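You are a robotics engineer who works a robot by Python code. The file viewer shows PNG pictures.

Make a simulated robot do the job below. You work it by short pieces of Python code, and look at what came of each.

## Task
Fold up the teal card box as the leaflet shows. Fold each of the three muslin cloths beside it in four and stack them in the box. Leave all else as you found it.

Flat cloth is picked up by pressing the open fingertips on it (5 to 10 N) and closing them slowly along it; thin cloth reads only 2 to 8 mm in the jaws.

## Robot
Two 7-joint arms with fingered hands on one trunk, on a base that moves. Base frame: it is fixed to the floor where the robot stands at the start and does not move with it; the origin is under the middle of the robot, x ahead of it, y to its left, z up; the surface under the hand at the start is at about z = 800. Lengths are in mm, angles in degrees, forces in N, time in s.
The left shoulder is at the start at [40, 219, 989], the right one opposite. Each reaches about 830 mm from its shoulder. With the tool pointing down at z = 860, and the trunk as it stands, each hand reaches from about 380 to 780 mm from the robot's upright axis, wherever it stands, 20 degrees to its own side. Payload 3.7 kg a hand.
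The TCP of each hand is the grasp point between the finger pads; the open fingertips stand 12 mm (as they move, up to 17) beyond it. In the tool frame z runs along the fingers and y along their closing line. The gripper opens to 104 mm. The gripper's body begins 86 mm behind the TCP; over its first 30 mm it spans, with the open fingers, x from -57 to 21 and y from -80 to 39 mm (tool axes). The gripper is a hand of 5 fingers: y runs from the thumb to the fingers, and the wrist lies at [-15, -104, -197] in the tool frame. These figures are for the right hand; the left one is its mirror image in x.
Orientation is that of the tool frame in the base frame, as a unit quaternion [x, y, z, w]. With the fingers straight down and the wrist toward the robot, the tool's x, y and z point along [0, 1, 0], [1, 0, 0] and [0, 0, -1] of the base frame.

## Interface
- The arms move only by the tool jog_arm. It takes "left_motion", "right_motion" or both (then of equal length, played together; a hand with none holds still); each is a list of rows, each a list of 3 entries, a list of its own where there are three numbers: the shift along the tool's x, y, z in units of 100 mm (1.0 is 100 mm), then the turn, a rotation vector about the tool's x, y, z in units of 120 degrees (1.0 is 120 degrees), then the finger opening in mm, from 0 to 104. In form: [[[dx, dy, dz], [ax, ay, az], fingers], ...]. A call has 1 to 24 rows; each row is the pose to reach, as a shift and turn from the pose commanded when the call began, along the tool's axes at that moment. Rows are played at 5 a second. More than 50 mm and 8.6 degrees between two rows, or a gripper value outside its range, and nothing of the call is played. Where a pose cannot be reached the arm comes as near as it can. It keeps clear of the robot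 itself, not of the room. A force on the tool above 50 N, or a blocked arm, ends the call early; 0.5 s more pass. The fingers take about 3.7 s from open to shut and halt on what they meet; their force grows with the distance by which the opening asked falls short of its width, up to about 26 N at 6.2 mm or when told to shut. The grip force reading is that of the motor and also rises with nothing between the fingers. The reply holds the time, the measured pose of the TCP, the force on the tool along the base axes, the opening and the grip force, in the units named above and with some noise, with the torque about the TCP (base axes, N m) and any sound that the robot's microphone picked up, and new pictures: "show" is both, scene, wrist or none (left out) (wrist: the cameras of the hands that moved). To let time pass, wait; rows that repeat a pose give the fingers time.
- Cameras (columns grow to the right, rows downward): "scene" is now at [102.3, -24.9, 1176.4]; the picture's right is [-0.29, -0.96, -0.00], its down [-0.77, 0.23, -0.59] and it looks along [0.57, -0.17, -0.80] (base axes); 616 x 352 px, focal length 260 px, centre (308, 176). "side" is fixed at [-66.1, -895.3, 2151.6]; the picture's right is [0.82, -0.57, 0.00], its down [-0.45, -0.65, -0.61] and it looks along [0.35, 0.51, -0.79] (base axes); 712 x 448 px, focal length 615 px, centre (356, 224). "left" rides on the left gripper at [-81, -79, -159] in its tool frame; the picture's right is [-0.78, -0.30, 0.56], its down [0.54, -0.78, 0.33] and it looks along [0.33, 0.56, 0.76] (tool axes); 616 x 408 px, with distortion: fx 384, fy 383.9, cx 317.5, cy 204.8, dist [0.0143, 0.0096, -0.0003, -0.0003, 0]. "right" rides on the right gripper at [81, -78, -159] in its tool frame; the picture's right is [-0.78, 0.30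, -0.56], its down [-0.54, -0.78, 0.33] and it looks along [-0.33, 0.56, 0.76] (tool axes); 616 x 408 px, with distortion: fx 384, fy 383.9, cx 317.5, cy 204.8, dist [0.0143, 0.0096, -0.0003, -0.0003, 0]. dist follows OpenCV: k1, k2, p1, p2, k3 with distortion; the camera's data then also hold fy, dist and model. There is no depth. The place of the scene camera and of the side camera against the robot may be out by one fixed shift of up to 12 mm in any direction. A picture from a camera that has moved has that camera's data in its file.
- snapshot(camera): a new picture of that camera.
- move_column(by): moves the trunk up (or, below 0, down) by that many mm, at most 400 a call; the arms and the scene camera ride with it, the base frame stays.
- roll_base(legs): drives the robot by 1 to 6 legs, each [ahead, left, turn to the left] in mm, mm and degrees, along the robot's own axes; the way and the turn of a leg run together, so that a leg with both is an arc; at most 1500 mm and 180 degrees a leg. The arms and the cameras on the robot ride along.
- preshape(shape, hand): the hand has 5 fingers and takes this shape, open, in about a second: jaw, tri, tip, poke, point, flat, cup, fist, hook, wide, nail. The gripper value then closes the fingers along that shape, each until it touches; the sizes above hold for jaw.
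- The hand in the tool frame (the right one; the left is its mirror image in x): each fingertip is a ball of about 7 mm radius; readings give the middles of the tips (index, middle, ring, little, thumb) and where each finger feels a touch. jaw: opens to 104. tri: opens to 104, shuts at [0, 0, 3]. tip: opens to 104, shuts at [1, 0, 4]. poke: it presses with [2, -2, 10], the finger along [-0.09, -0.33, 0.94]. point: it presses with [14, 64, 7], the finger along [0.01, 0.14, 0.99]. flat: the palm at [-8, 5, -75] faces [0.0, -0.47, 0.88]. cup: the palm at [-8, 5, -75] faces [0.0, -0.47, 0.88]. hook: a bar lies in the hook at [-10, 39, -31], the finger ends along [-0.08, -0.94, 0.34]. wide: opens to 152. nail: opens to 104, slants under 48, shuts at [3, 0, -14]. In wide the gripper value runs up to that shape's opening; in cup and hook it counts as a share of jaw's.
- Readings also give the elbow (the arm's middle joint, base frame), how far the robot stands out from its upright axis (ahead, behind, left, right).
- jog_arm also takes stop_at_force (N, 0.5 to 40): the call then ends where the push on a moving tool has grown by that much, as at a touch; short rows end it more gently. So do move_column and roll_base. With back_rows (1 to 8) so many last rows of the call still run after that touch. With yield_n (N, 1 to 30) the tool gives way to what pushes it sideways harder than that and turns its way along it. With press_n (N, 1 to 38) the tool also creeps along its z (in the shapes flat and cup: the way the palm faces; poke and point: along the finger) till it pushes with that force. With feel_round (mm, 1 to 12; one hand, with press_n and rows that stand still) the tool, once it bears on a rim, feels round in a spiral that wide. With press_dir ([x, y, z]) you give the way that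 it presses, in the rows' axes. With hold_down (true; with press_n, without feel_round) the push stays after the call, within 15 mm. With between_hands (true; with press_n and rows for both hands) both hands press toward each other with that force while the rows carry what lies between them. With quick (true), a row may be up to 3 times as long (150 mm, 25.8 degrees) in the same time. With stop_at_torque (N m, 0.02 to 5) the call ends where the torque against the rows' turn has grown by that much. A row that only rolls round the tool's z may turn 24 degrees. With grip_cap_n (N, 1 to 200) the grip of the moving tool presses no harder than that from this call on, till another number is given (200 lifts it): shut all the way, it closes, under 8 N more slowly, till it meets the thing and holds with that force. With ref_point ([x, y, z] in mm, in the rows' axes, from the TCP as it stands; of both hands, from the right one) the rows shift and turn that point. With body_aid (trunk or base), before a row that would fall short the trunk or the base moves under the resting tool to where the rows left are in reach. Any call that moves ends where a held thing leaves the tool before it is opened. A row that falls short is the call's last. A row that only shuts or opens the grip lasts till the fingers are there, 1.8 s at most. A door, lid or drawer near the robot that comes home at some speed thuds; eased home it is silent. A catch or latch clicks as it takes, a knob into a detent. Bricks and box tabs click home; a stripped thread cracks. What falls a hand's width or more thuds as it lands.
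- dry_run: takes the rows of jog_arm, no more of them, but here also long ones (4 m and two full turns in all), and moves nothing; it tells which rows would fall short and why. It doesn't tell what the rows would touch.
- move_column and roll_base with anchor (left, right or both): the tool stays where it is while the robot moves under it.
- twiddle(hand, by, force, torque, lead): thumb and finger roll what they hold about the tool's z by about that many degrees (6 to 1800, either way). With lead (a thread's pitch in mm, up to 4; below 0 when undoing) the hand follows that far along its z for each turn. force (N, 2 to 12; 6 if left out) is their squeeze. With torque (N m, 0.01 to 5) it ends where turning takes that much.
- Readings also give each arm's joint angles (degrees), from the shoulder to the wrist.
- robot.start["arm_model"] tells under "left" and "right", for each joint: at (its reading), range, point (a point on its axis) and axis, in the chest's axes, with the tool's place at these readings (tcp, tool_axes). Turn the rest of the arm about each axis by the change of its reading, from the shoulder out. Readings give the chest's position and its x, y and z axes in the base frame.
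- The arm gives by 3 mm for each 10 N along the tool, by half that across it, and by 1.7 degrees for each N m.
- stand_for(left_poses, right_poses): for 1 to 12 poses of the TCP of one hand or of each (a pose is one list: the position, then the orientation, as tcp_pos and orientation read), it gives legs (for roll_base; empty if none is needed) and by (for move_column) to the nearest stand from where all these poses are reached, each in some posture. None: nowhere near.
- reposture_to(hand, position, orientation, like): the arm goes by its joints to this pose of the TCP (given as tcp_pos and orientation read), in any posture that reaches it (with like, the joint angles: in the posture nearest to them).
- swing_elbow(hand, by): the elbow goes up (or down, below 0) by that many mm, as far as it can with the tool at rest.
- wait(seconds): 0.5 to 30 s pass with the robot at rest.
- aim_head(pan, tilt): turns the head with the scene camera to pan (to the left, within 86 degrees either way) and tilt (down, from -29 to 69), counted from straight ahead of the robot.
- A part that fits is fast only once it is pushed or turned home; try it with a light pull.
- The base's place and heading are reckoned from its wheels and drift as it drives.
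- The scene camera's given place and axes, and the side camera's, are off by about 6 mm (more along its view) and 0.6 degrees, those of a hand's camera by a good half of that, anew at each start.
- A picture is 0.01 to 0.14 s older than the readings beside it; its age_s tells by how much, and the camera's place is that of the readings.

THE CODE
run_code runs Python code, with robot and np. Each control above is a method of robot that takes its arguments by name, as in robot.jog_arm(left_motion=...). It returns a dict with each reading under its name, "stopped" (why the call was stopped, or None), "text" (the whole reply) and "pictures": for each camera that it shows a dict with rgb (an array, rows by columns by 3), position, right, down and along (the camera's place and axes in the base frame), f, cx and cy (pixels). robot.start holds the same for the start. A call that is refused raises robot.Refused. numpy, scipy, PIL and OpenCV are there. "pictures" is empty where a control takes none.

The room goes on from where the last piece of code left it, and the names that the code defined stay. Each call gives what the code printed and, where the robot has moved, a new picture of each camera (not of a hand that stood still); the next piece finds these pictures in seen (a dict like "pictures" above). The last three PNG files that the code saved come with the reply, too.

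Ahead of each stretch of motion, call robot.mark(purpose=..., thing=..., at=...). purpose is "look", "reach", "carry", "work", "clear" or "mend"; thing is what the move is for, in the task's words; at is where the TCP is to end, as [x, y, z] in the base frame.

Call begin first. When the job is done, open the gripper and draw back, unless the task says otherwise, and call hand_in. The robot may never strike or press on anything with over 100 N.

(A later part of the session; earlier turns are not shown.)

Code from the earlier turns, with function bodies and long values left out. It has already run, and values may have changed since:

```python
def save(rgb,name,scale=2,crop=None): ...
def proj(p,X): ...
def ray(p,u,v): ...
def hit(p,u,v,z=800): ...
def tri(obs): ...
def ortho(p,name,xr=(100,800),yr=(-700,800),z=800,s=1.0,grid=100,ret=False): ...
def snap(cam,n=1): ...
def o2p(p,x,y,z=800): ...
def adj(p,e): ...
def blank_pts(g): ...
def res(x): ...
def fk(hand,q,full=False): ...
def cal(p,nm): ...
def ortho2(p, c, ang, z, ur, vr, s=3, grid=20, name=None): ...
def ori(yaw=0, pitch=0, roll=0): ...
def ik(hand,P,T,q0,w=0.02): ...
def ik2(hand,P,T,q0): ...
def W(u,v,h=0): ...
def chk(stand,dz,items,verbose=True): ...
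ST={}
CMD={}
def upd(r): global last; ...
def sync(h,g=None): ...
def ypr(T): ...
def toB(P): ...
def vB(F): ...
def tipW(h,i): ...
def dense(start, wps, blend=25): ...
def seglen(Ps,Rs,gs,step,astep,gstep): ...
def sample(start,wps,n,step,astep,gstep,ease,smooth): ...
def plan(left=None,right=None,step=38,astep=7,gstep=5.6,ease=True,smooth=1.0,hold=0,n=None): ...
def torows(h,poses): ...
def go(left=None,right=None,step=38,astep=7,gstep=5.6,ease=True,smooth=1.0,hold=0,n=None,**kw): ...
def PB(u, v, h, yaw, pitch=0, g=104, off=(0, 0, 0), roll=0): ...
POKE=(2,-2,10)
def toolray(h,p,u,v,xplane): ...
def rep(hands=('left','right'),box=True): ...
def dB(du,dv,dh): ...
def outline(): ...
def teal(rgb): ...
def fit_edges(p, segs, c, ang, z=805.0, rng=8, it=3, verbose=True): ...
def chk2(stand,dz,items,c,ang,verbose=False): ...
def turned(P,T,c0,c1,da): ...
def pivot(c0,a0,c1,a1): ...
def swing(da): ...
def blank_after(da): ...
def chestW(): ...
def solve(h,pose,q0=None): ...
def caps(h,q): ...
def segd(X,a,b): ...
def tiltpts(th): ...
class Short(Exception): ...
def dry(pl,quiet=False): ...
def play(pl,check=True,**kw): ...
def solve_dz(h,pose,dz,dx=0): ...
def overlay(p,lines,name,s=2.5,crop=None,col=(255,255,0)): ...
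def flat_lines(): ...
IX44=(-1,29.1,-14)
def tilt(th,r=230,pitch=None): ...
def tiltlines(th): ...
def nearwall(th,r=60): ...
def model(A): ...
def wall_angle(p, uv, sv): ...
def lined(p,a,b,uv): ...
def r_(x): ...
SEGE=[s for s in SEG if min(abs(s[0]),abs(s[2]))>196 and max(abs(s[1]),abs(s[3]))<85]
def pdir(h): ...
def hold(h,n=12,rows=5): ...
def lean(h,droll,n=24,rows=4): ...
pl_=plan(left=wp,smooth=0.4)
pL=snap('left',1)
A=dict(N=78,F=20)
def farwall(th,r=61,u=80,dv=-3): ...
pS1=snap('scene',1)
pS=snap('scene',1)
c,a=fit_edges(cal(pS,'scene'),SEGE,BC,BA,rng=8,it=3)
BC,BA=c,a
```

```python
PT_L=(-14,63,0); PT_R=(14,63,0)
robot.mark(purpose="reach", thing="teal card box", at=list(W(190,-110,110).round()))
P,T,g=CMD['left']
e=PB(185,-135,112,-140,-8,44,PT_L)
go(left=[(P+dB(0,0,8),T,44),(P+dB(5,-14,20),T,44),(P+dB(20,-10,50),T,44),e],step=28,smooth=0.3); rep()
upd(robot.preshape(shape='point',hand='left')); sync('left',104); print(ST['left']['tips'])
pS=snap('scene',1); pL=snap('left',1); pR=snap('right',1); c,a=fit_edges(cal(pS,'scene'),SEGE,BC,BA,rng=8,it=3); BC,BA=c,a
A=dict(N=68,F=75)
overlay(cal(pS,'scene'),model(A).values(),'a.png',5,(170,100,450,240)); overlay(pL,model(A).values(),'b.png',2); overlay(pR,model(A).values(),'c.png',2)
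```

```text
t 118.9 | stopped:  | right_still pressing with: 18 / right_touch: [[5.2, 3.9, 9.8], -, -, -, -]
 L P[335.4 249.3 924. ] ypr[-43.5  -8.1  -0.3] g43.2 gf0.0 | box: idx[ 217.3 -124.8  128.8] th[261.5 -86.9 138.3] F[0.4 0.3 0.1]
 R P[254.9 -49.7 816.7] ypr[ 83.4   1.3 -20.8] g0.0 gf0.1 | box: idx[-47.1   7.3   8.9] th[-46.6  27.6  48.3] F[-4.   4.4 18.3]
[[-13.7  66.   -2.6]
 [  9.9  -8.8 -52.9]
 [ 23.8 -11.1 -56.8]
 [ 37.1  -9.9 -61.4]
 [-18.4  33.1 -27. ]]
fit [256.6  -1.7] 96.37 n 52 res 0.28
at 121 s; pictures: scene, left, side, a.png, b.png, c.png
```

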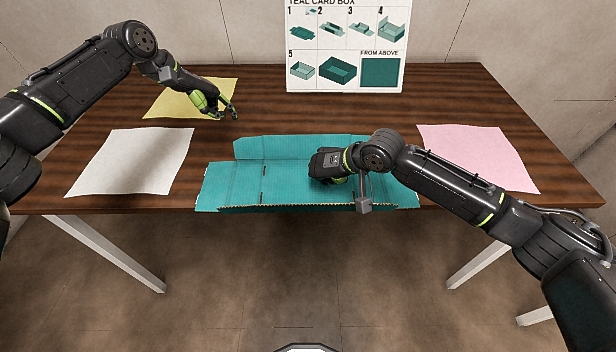

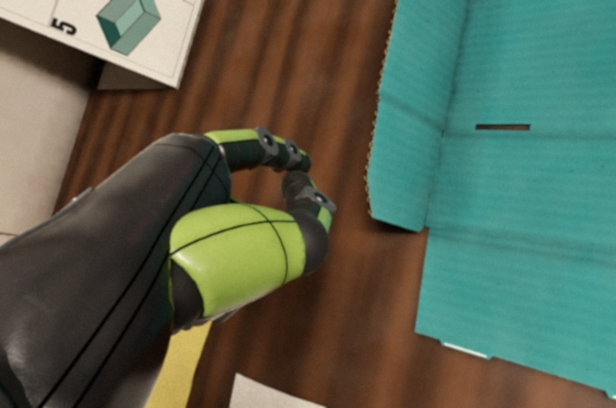

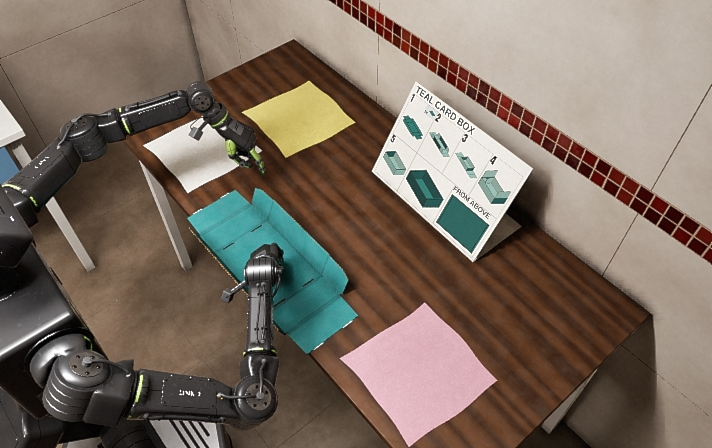

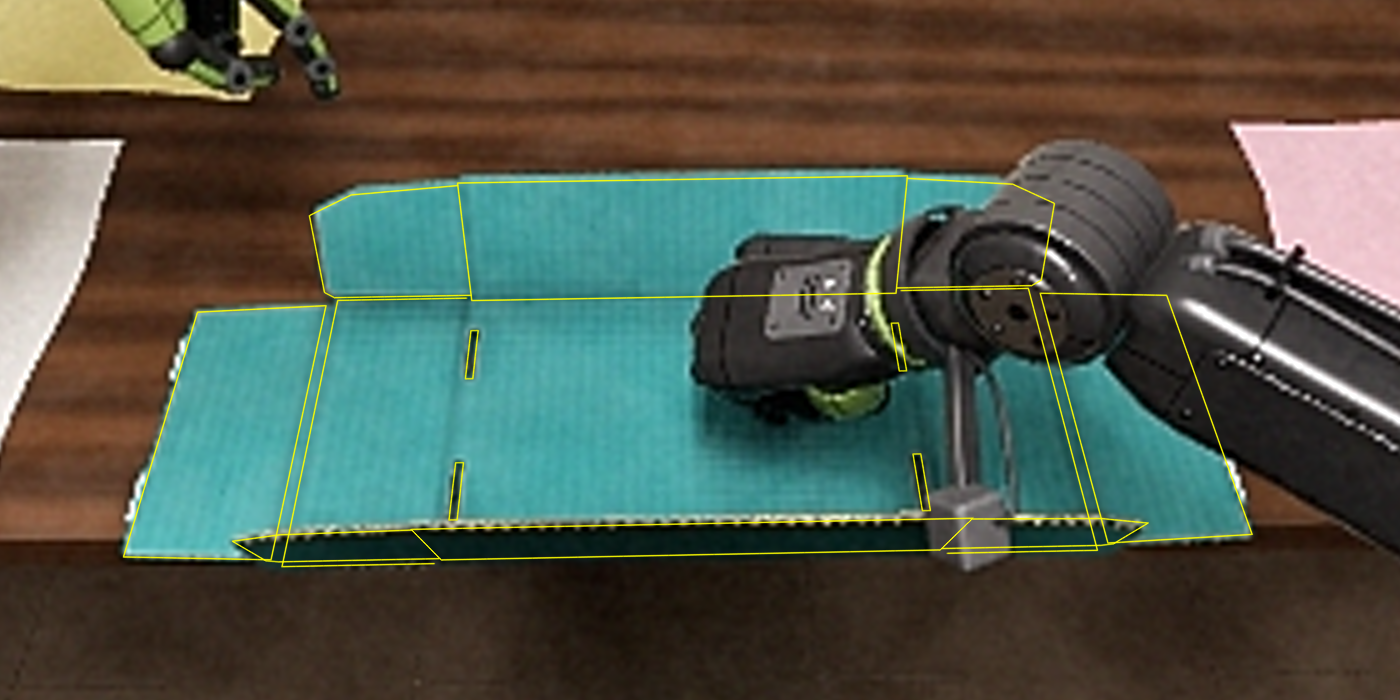

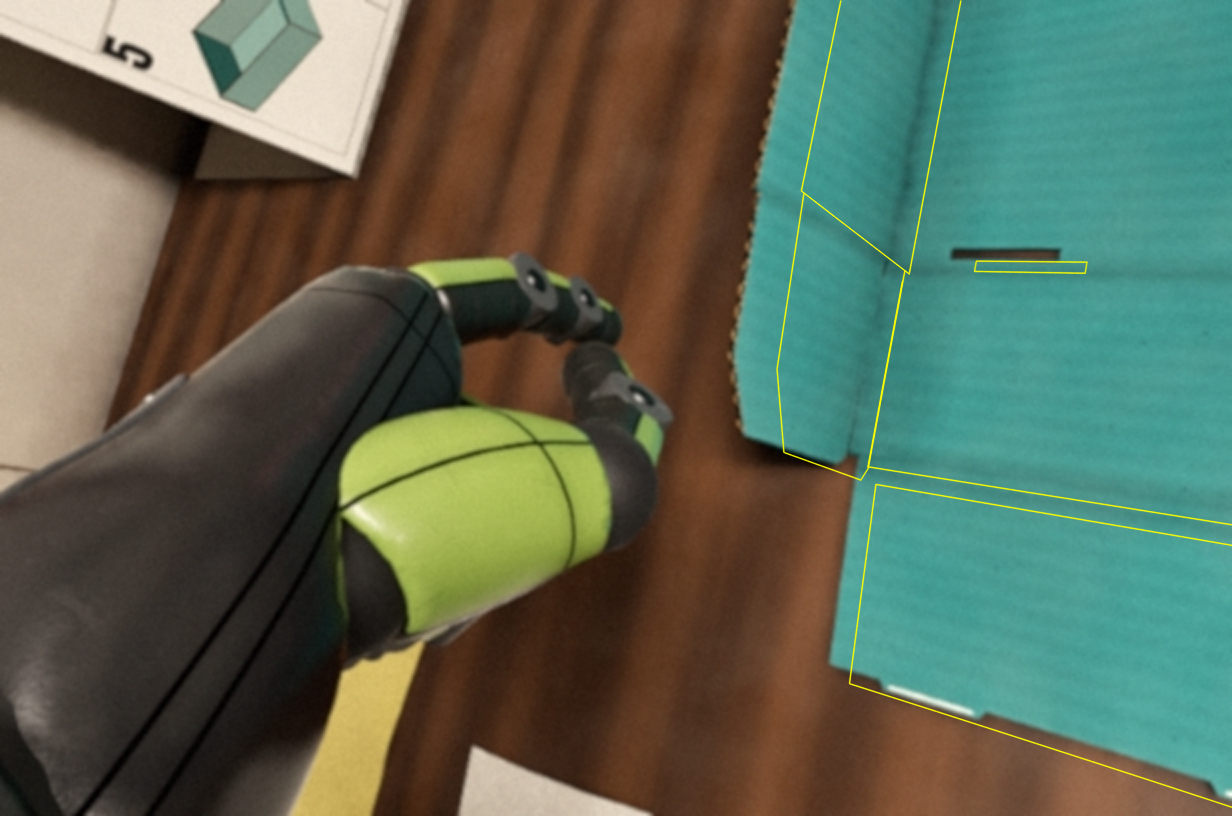

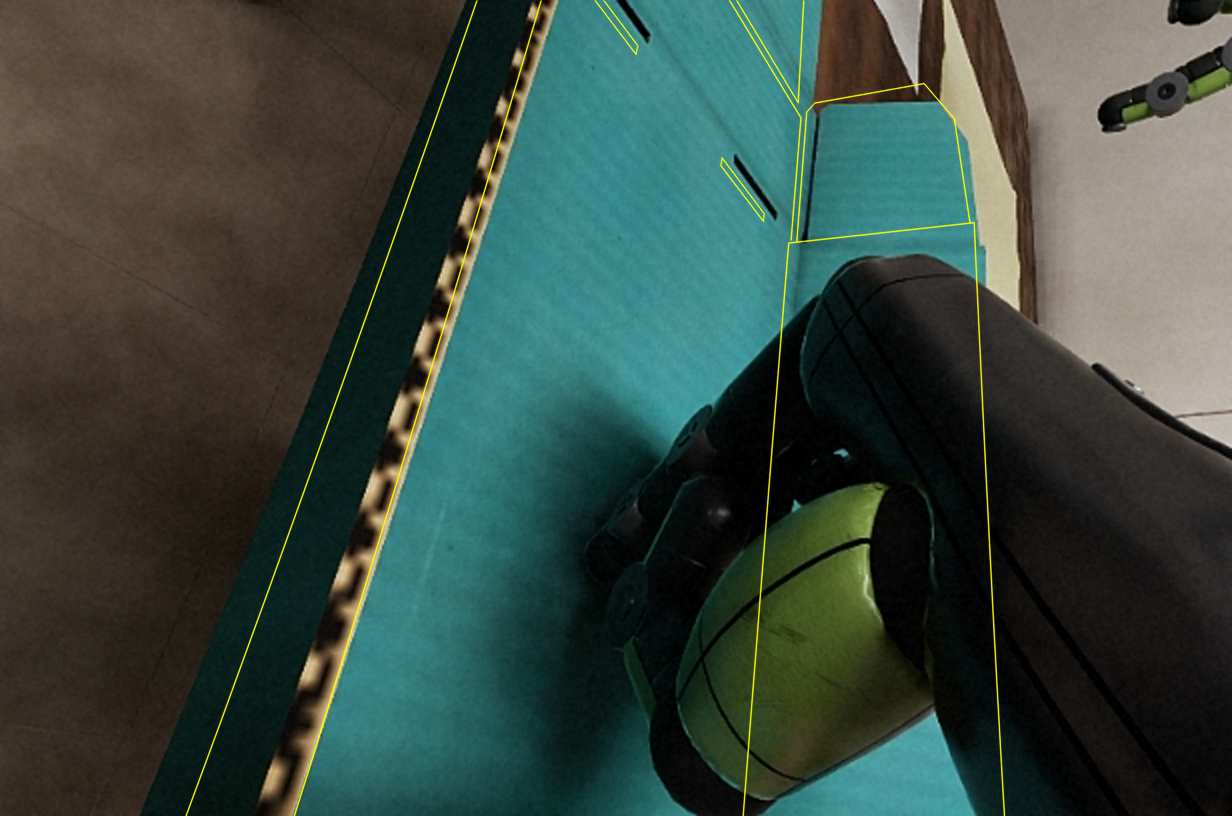

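```python
PT_L=(-13.7,66,-2.6); PT_R=(13.7,66,-2.6)
OFF={'left':np.array([-1,-4,0.]),'right':np.array([0,0,-1.5])}
def earpt(su,sv,p,x=57,y=45,gap=9,soft=15):
    ph=np.radians(68+soft*np.cos(np.radians(p))); p=np.radians(p); d=np.array([0,sv*np.cos(ph),np.sin(ph)]); n=np.array([0,-sv*np.sin(ph),np.cos(ph)]); U=np.array([su,0,0.])
    return np.array([su*120.5,sv*86,0])+x*(U*np.cos(p)+n*np.sin(p))+y*d-gap*(-U*np.sin(p)+n*np.cos(p))
def PP(h,X,yaw=15,pitch=-12):
    X=np.array(X,float)+OFF[h]; return PB(*X,(-180+yaw) if h=='left' else -yaw,pitch,104,PT_L if h=='left' else PT_R)
for p in(0,30,60,90,120): print(p,earpt(1,-1,p))
robot.mark(purpose="work", thing="teal card box", at=list(PP('left',earpt(1,-1,120))[0].round()))
wp=[PP('left',(182,-138,80),22),PP('left',(180,-132,48),22),PP('left',earpt(1,-1,0,soft=0),22)]
go(left=wp[:2],step=25,smooth=0.4)
go(left=wp[2:]+[PP('left',earpt(1,-1,p),22) for p in range(10,121,10)],step=15,smooth=0.3); rep()
pS=snap('scene',1); pL=snap('left',1); A=dict(N=68,F=62,eFL=125)
overlay(cal(pS,'scene'),model(A).values(),'a.png',5,(170,100,450,240)); overlay(cal(pL,'left'),model(A).values(),'b.png',2)
```

```text
0 [ 177.5 -100.4   43.6]
30 [174.4 -72.6  47.7]
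60 [156.8 -53.8  54.8]
90 [129.5 -50.   63.1]
120 [ 99.8 -61.3  65.7]
dry: left hand would fall short: row 4 (row 4: the arm is stretched; short by 11.0 mm and 1.0 degrees; the last pose is in reach with the trunk moved by -50.0 mm; with body_aid the robot looks for a place from which the rows are in reach)
Traceback (most recent call last):
  File "code51", line 12, in <module>
    go(left=wp[:2],step=25,smooth=0.4)
    ~~^^^^^^^^^^^^^^^^^^^^^^^^^^^^^^^^
  File "code9", line 48, in go
    return play(plan(left,right,step,astep,gstep,ease,smooth,hold,n),**kw)
  File "code33", line 10, in play
    if check and not dry(pl,True): raise Short('dry run')
                                   ^^^^^^^^^^^^^^^^^^^^^^
Short: dry run
at 121 s; pictures: scene, side
```

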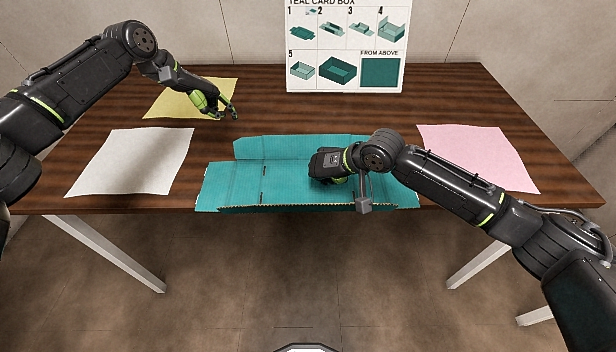

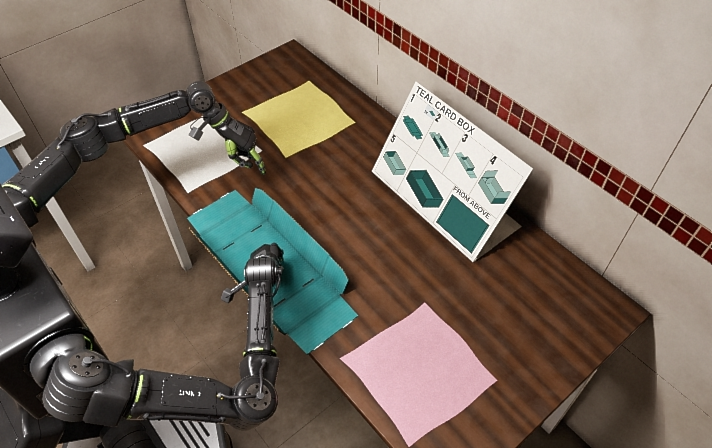

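```python
wp=[PP('left',(181,-132,80),40,-8),PP('left',(178,-126,48),40,-8),PP('left',earpt(1,-1,0,soft=0),38,-8)]
arc=[PP('left',earpt(1,-1,p),36-p*0.15,-10) for p in range(10,121,10)]
if dry(plan(left=wp+arc)):
    go(left=wp[:2],step=25,smooth=0.4)
    go(left=wp[2:]+arc,step=15,smooth=0.3); rep()
    pS=snap('scene',1); pL=snap('left',1); A=dict(N=68,F=62,eFL=125)
    overlay(cal(pS,'scene'),model(A).values(),'a.png',5,(170,100,450,240)); overlay(cal(pL,'left'),model(A).values(),'b.png',2)
```

```text
dry: every row is in reach
t 124.8 | stopped:  | left_touch: [[-11.3, 71.2, -2.8], -, -, -, -] / right_still pressing with: 18 / right_touch: [[5.1, 4.1, 10.0], -, -, -, -]
 L P[295.2 169.9 880.3] ypr[-66.1  -9.8   0.2] g0.0 gf0.0 | box: idx[102.9 -62.   64.3] th[127.4 -51.2  96.8] F[0.9 0.1 0.2]
 R P[254.9 -49.7 816.7] ypr[ 83.4   1.5 -20.9] g0.0 gf0.2 | box: idx[-47.3   7.3   8.9] th[-46.9  27.8  48.3] F[-4.1  4.1 18.1]
at 125 s; pictures: scene, left, side, a.png, b.png
```

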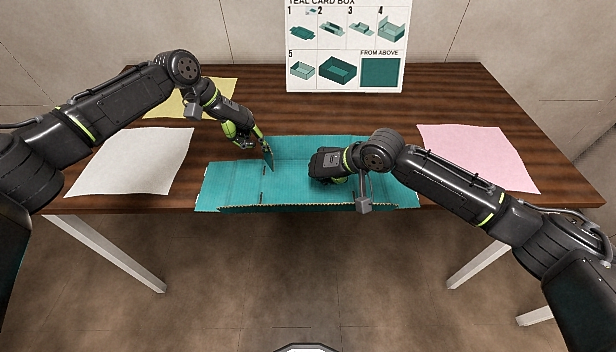

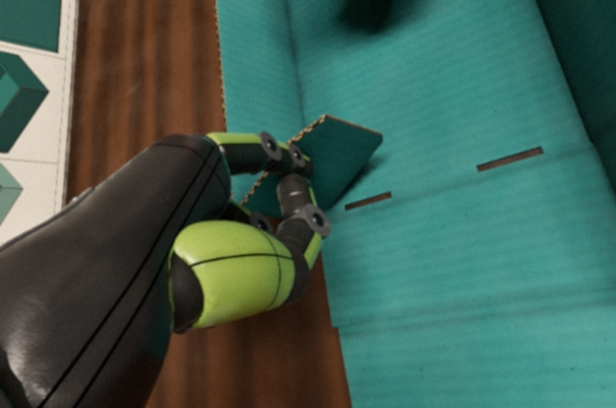

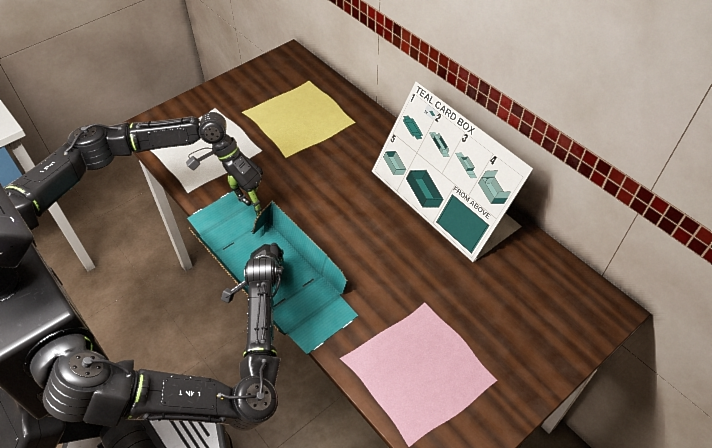

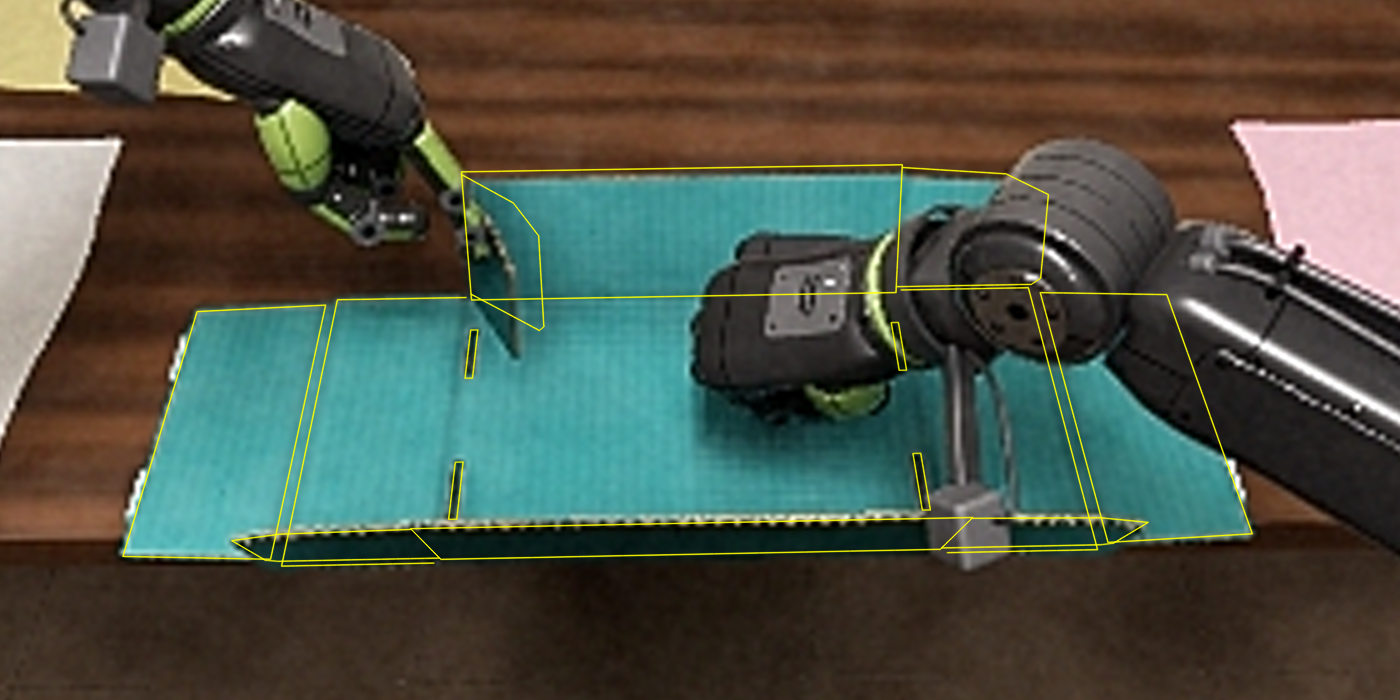

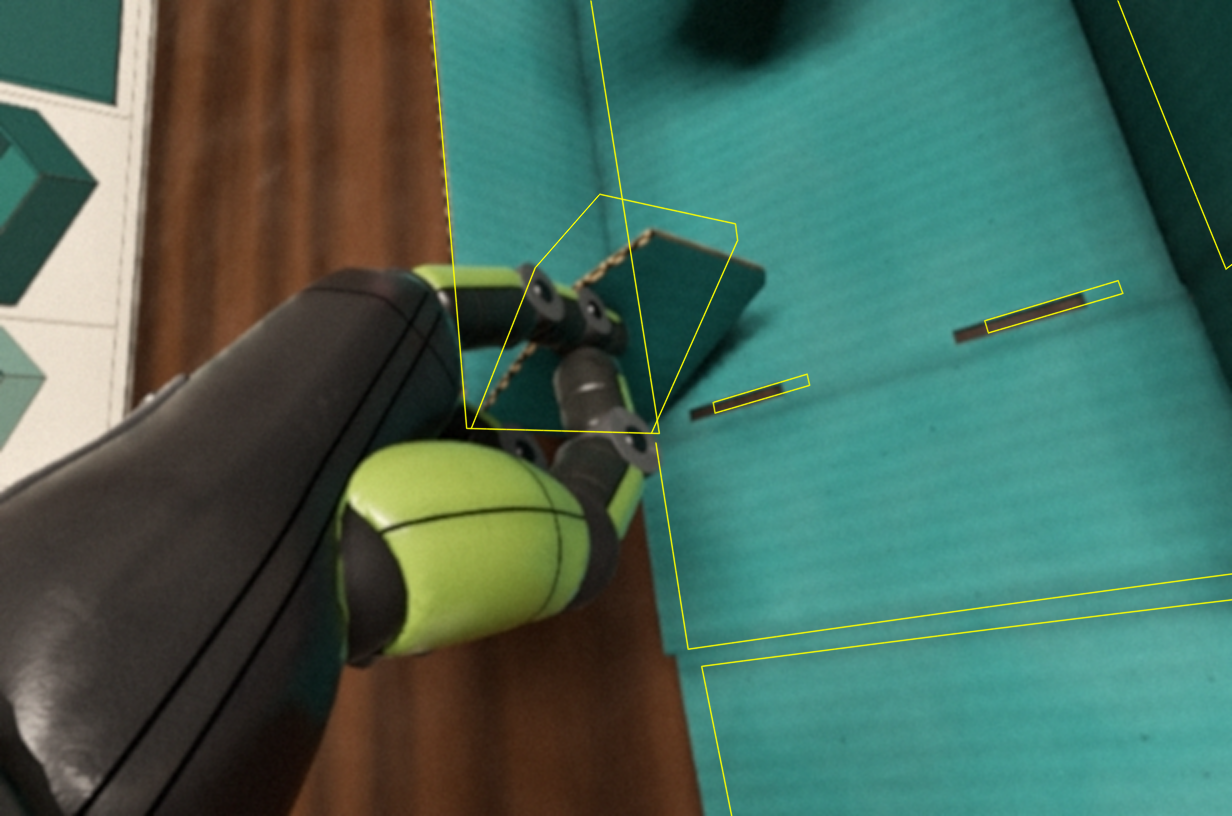

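```python
go(left=[PP('left',earpt(1,-1,p,soft=6),18,-10) for p in (130,140)],step=12,smooth=0); rep(['left'])
if np.linalg.norm(ST['left']['F'])<2.2:
    go(left=[PP('left',earpt(1,-1,p,soft=6),18,-10) for p in (150,)],step=12,smooth=0); rep(['left'])
pS=snap('scene',1); pL=snap('left',1); A=dict(N=68,F=68,eFL=135)
overlay(cal(pS,'scene'),model(A).values(),'a.png',5,(170,100,450,240)); overlay(cal(pL,'left'),model(A).values(),'b.png',2)
```

```text
t 125.6 | stopped:  | left_touch: [[-9.9, 68.7, 5.3], -, -, -, -] / right_still pressing with: 18 / right_touch: [[4.8, 4.2, 10.3], -, -, -, -]
 L P[302.8 153.5 874.6] ypr[-66.1  -9.9   0.2] g96.1 gf0.0 | box: idx[ 86.1 -69.6  58.3] th[110.2 -56.9  91. ] F[0.7 0.2 0.3]
t 126.2 | stopped:  | left_touch: [[-11.0, 68.4, 4.4], -, -, -, -] / right_still pressing with: 18 / right_touch: [[5.2, 3.3, 10.1], -, -, -, -]
 L P[311.2 147.5 871.1] ypr[-66.1  -9.9   0.2] g96.1 gf0.1 | box: idx[ 79.5 -75.5  55.8] th[103.3 -64.6  87.5] F[0.6 0.5 0.3]
at 126 s; pictures: scene, left, side, a.png, b.png
```

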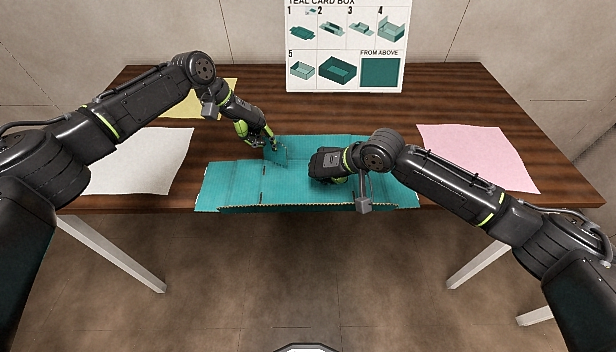

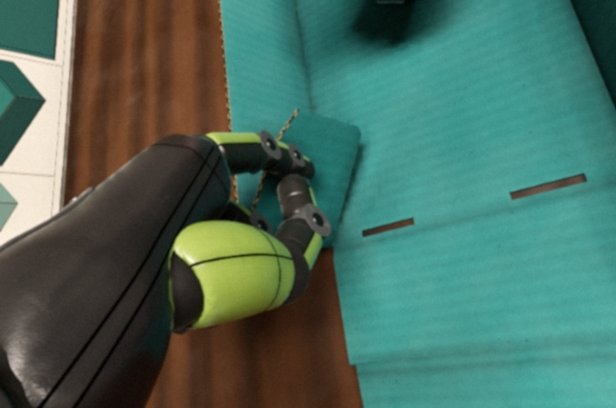

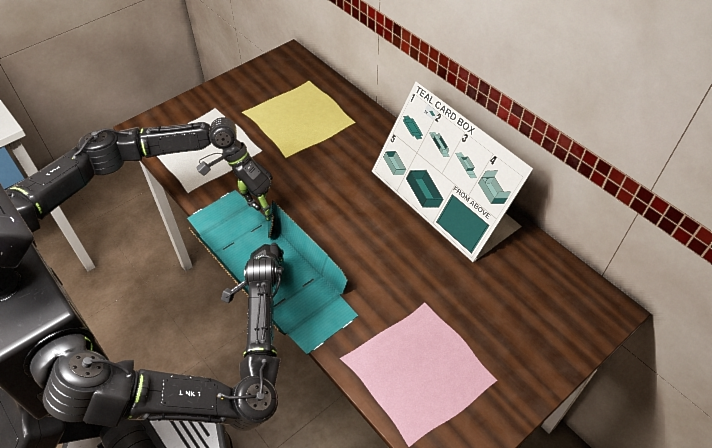

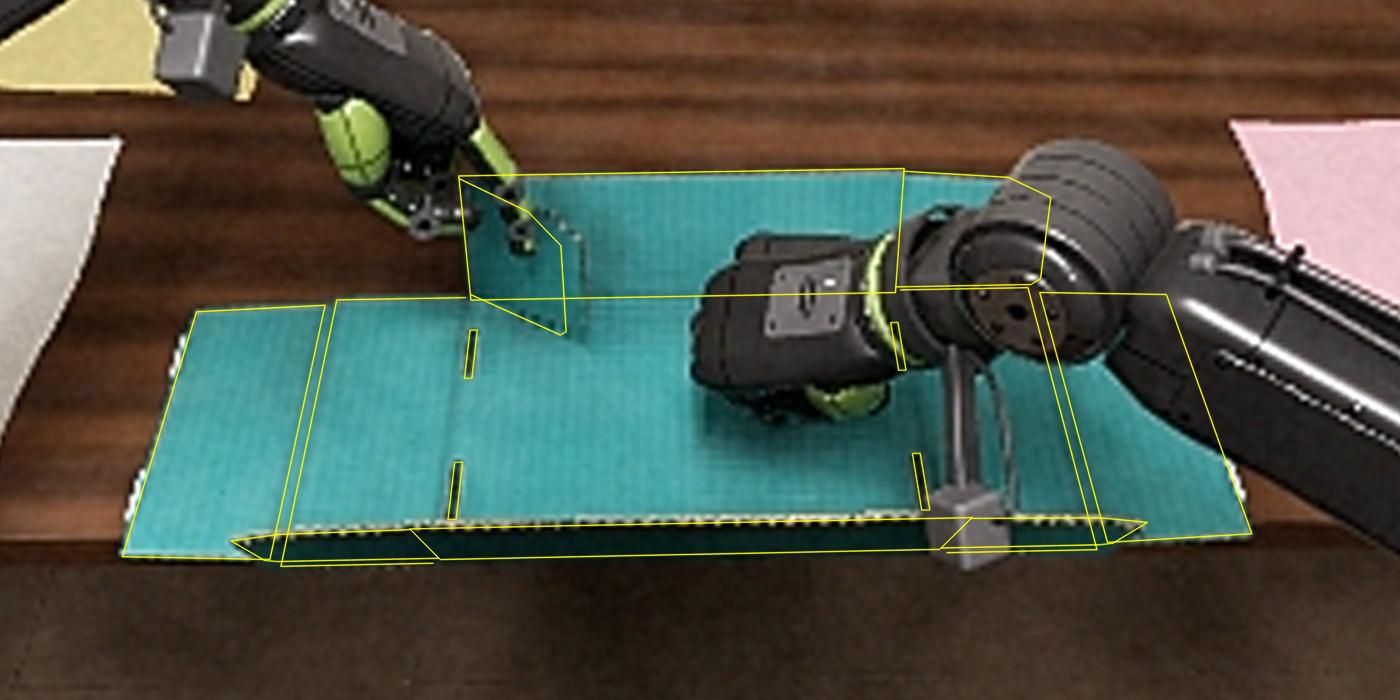

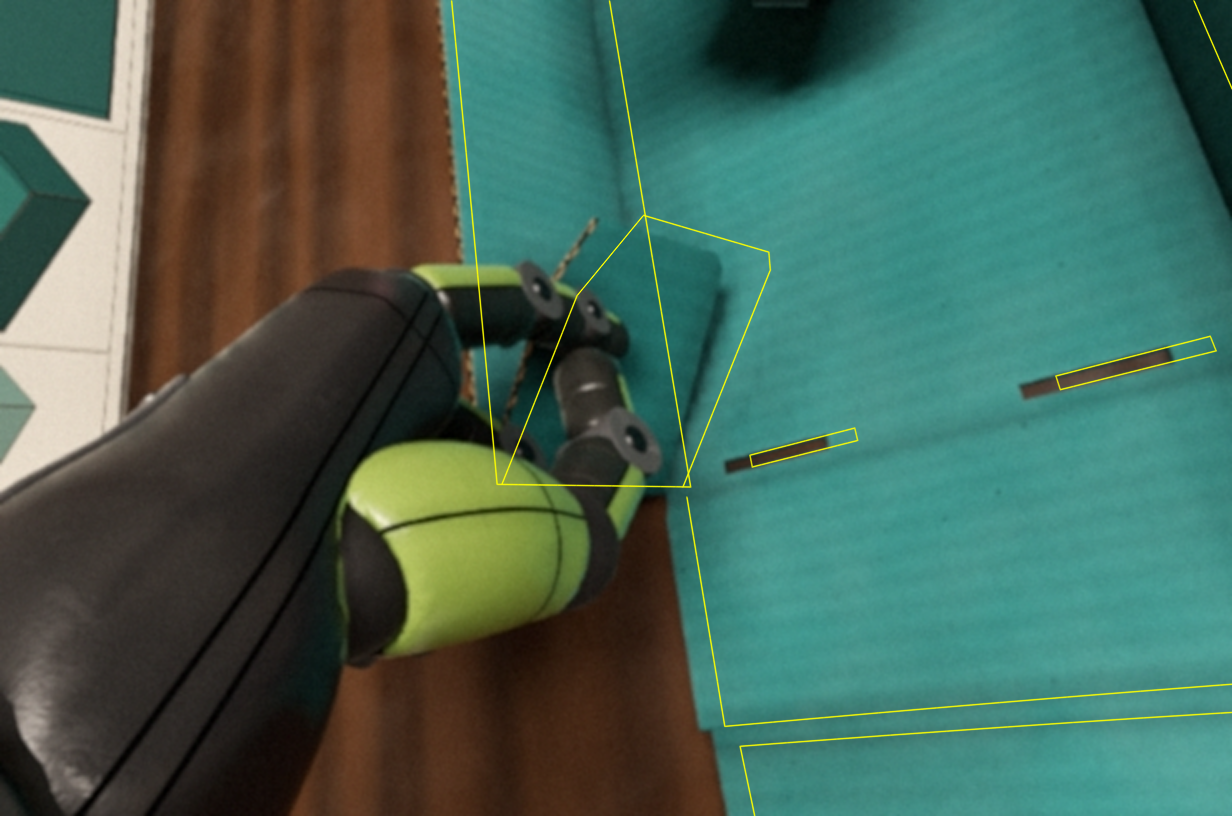

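```python
go(left=[PP('left',earpt(1,-1,p,soft=5),18,-10) for p in (160,170)],step=12,smooth=0); rep(['left'])
robot.mark(purpose="reach", thing="teal card box", at=list(PP('left',(178,128,48))[0].round()))
back=[PP('left',earpt(1,-1,p,soft=5,gap=10),18,-10) for p in (150,125,100,75)]
go(left=back+[PP('left',(172,-20,80),16,-10),PP('left',(182,70,96),14,-10),PP('left',(182,134,88),12,-10),PP('left',(178,132,48),12,-10)],step=32,smooth=0.4); rep(['left'])
pS=snap('scene',1); A=dict(N=68,F=68,eFL=85)
overlay(cal(pS,'scene'),model(A).values(),'a.png',5,(170,100,450,240))
```

```text
t 127.0 | stopped:  | left_touch: [[-9.4, 68.3, 5.6], -, -, -, -] / right_still pressing with: 18 / right_touch: [[5.4, 4.4, 10.7], -, -, -, -]
 L P[326.9 139.5 863.4] ypr[-66.1  -9.8   0.1] g0.0 gf0.1 | box: idx[ 69.4 -90.7  47.1] th[ 93.7 -79.3  79.9] F[0.7 0.6 0. ]
t 129.8 | stopped:  | right_still pressing with: 18 / right_touch: [[4.9, 3.9, 9.9], -, -, -, -]
 L P[101.1 229.3 862.2] ypr[-71.9 -10.2   0.5] g96.1 gf0.1 | box: idx[184.6 130.6  46.4] th[208.7 139.2  78.4] F[ 0.1  0.2 -0.1]
at 130 s; pictures: scene, left, side, a.png
```

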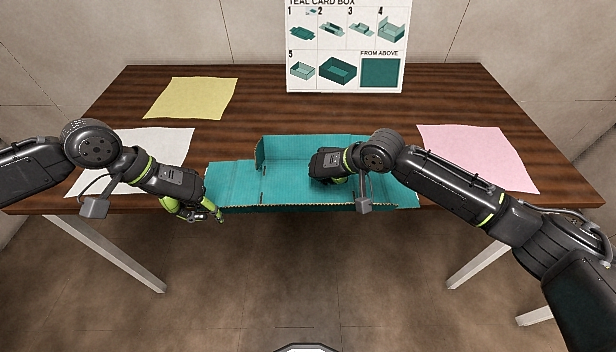

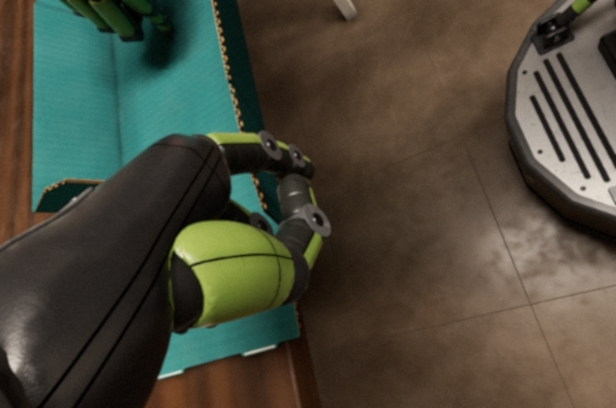

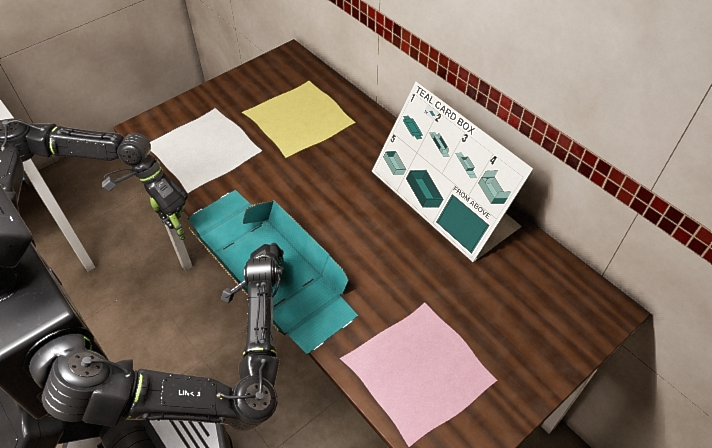

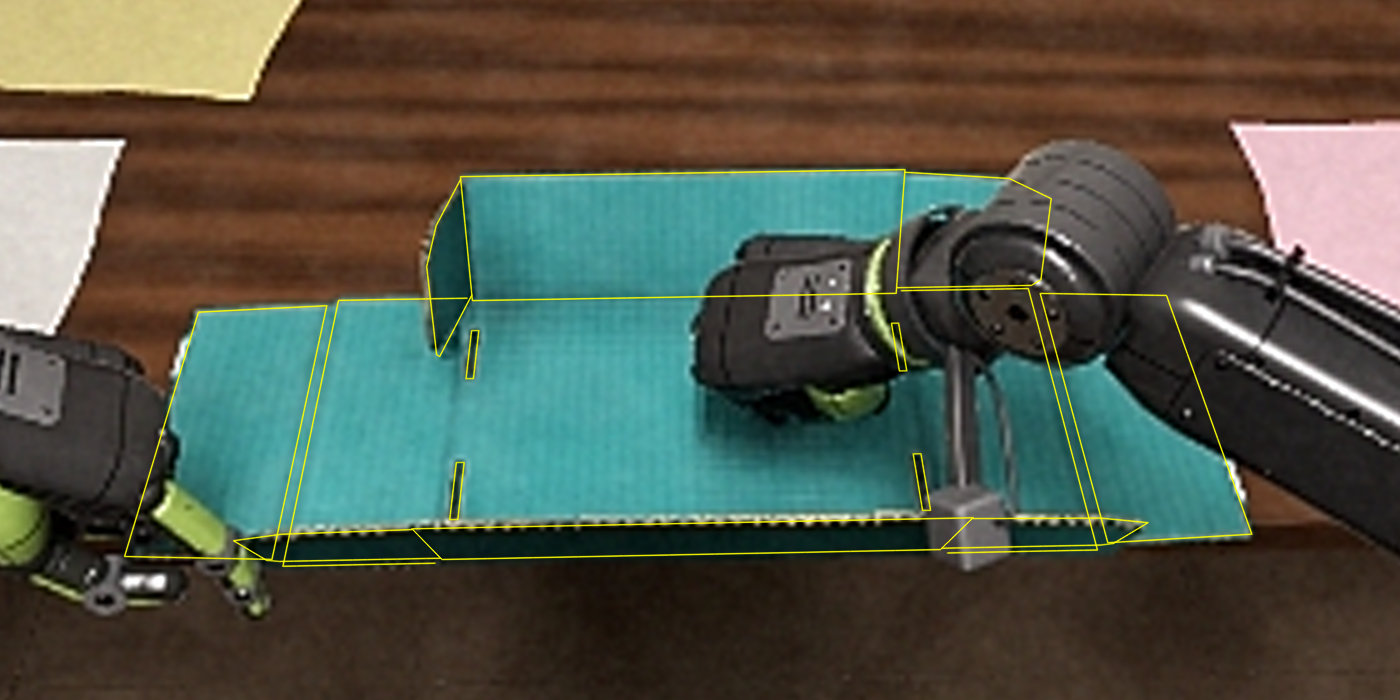

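```python
PT_L=tuple(ST['left']['tips'][0]); print(PT_L)
robot.mark(purpose="work", thing="teal card box", at=list(PP('left',earpt(1,1,170))[0].round()))
def eararc(h,su,sv,yaw0,yaw1,pit1):
    return [PP(h,earpt(su,sv,0,soft=0),yaw0,-10)]+[PP(h,earpt(su,sv,p,soft=12 if p<90 else 6,y=45+(0 if sv<0 else 5*p/170)),yaw0+(yaw1-yaw0)*p/170,-10+(pit1+10)*p/170) for p in range(10,171,10)]
OFF['left']=np.array([-1,-2,0.])
go(left=eararc('left',1,1,12,-5,-20),step=17,smooth=0.3); rep(['left'])
pS1=snap('scene',1)
robot.mark(purpose="clear", thing="teal card box", at=list(PP('left',(140,45,120))[0].round()))
back=[PP('left',earpt(1,1,p,soft=5,gap=10,y=50),-3,-18) for p in (150,125,100,75)]
go(left=back+[PP('left',(148,45,120),5,-8)],step=30,smooth=0.4); rep()
pS=snap('scene',1); A=dict(N=68,F=68,eFL=83,eNL=83)
overlay(cal(pS,'scene'),model(A).values(),'a.png',5,(170,100,450,240)); overlay(cal(pS1,'scene'),model(dict(A,eNL=170)).values(),'b.png',5,(170,100,450,240))
```

```text
(np.float64(-14.2), np.float64(61.5), np.float64(-0.1))
t 133.1 | stopped:  | left_touch: [[-18.2, 70.4, 4.1], -, -, -, -] / right_still pressing with: 18 / right_touch: [[6.1, 4.1, 10.1], -, -, -, -]
 L P[171.  112.7 879.1] ypr[-88.9 -20.2   0.3] g0.0 gf0.0 | box: idx[62.8 92.4 51.8] th[86.5 93.5 88.9] F[ 0.6 -0.4  0.2]
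t 134.9 | stopped:  | right_still pressing with: 18 / right_touch: [[5.4, 4.1, 10.3], -, -, -, -]
 L P[198.3 204.  934.4] ypr[-79.1  -8.    0.2] g0.0 gf0.0 | box: idx[148.3  44.1 120.8] th[175.1  50.  151.9] F[ 0.   0.1 -0.3]
 R P[254.9 -49.9 816.8] ypr[ 83.4   1.5 -20.9] g0.0 gf0.0 | box: idx[-47.5   7.3   9. ] th[-47.1  27.8  48.4] F[-4.3  3.9 18.3]
at 135 s; pictures: scene, left, side, a.png, b.png
```

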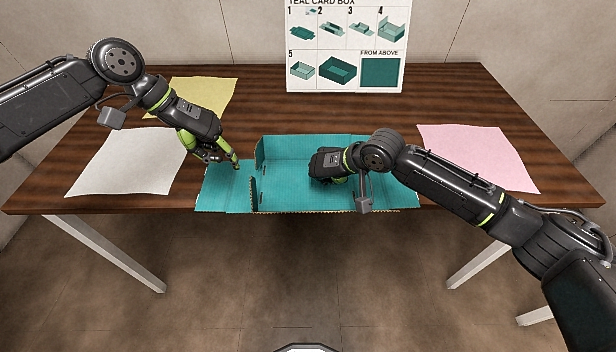

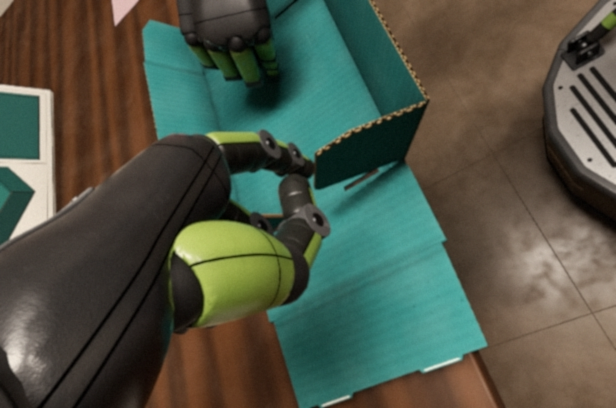

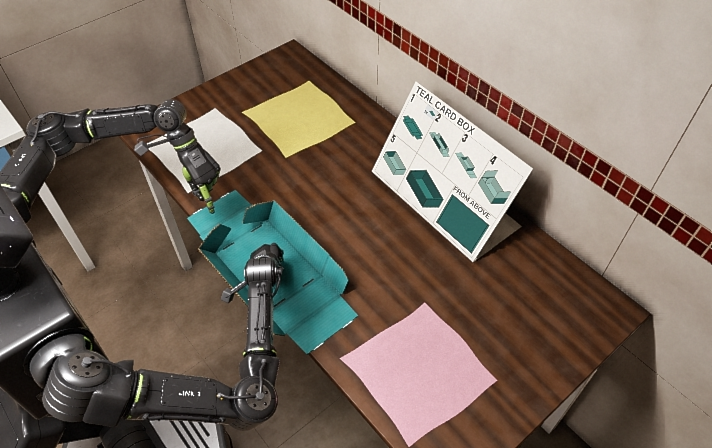

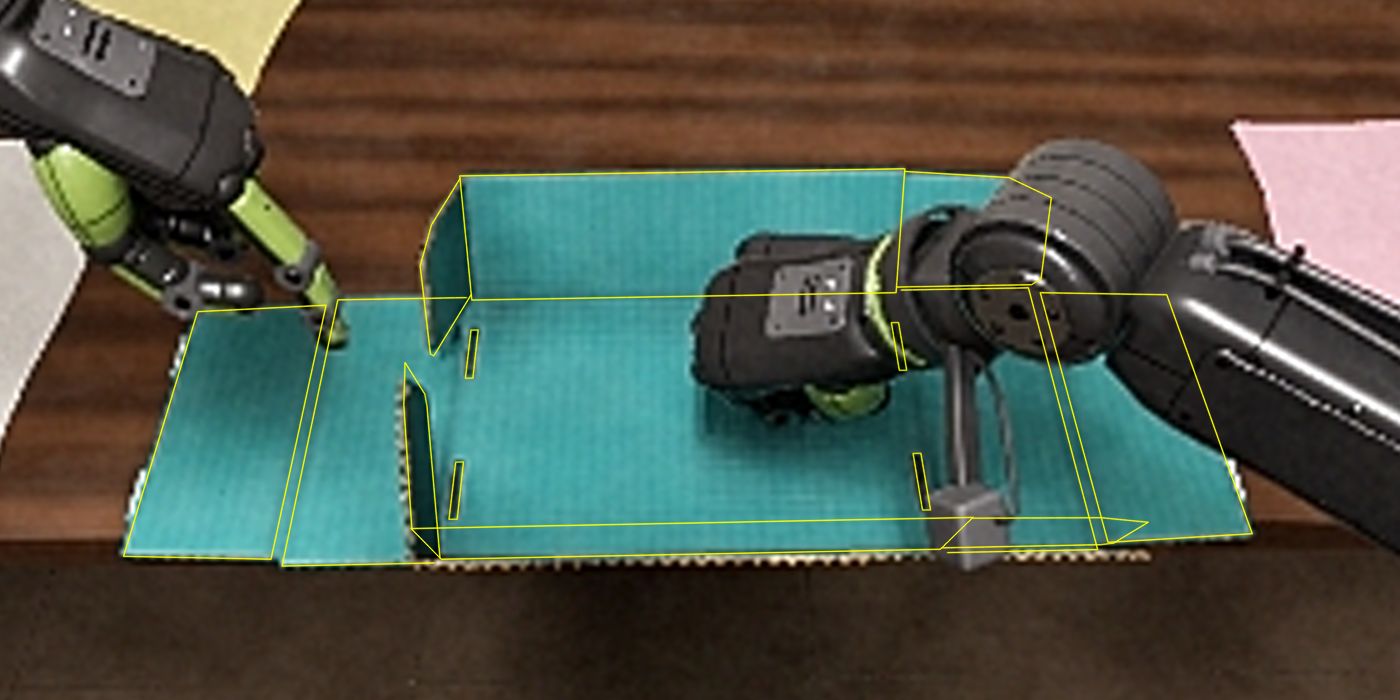

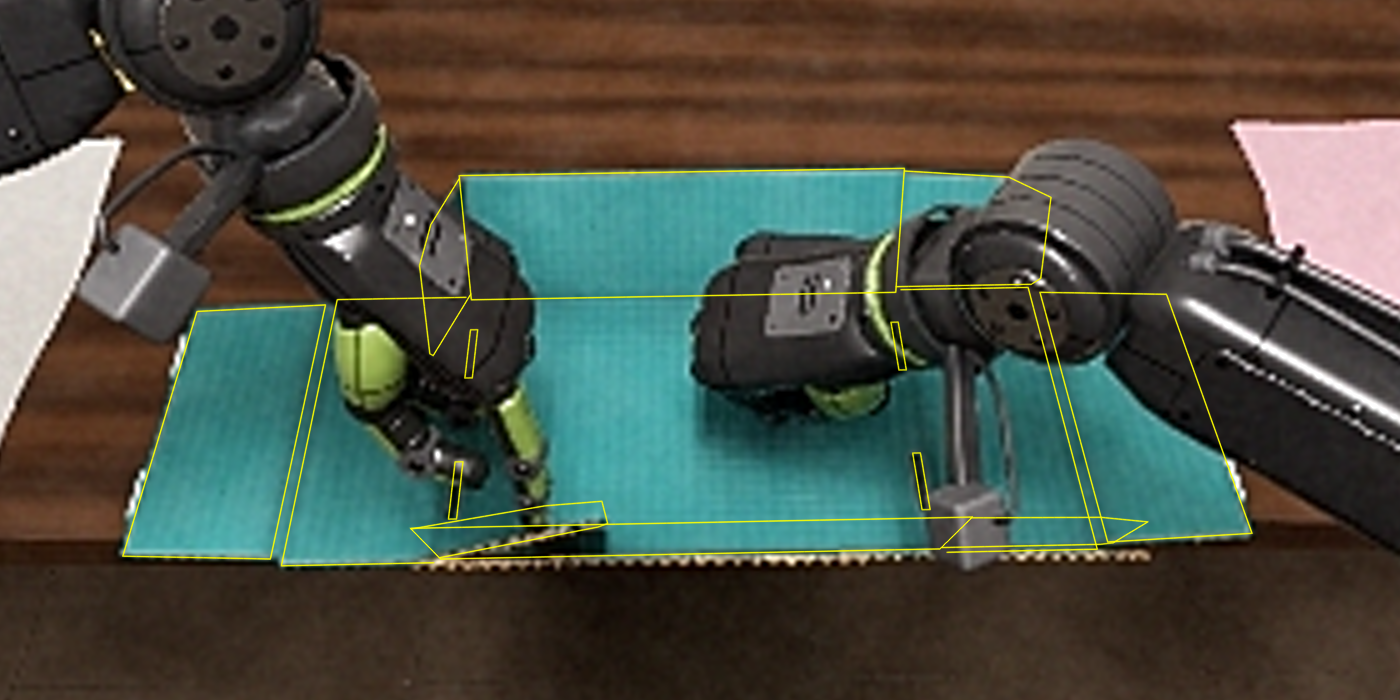

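```python
def release(h,up=22,**kw):
    sync(h); P,T,g=CMD[h]; 
    r=upd(robot.jog_arm(**{h+'_motion':torows(h,[(P+[0,0,up*.5],T,g),(P+[0,0,up],T,g)])})); sync(h); return r
robot.mark(purpose="carry", thing="teal card box", at=list(W(-12,103,12).round()))
release('right',20); rep(['right'])
go(right=[PB(-12,72,7,-12,0,104,POKE,roll=-15)],step=25)
go(right=[PB(-12,101,5,-12,0,104,POKE,roll=-15)],step=8); rep(['right'])
pS=snap('scene',1); c,a=fit_edges(cal(pS,'scene'),SEGE,BC+dB(0,18,0)[:2],BA,rng=12,it=4); BC,BA=c,a
ortho2(cal(pS,'scene'),c,a,805,(-330,330),(-200,185),2.2,name='a.png');
```

```text
t 135.9 | stopped:  | 
 R P[255.  -50.2 825.2] ypr[ 83.4   0.7 -20.4] g0.0 gf0.1 | box: idx[-47.9   7.8  17. ] th[-47.   27.3  57. ] F[-0.7  0.1 -0.2]
t 138.6 | stopped:  | right_touch: [[7.5, -1.4, 5.7], -, -, -, -]
 R P[157.1 -22.3 819.3] ypr[ 84.1  -0.  -15.4] g0.0 gf0.0 | box: idx[ -9.4 102.4  10.1] th[ -8.9 118.2  52.7] F[-0.7 -0.3  0.5]
fit [239.3  -1.1] 94.39 n 44 res 0.34
at 139 s; pictures: scene, right, side, a.png
```

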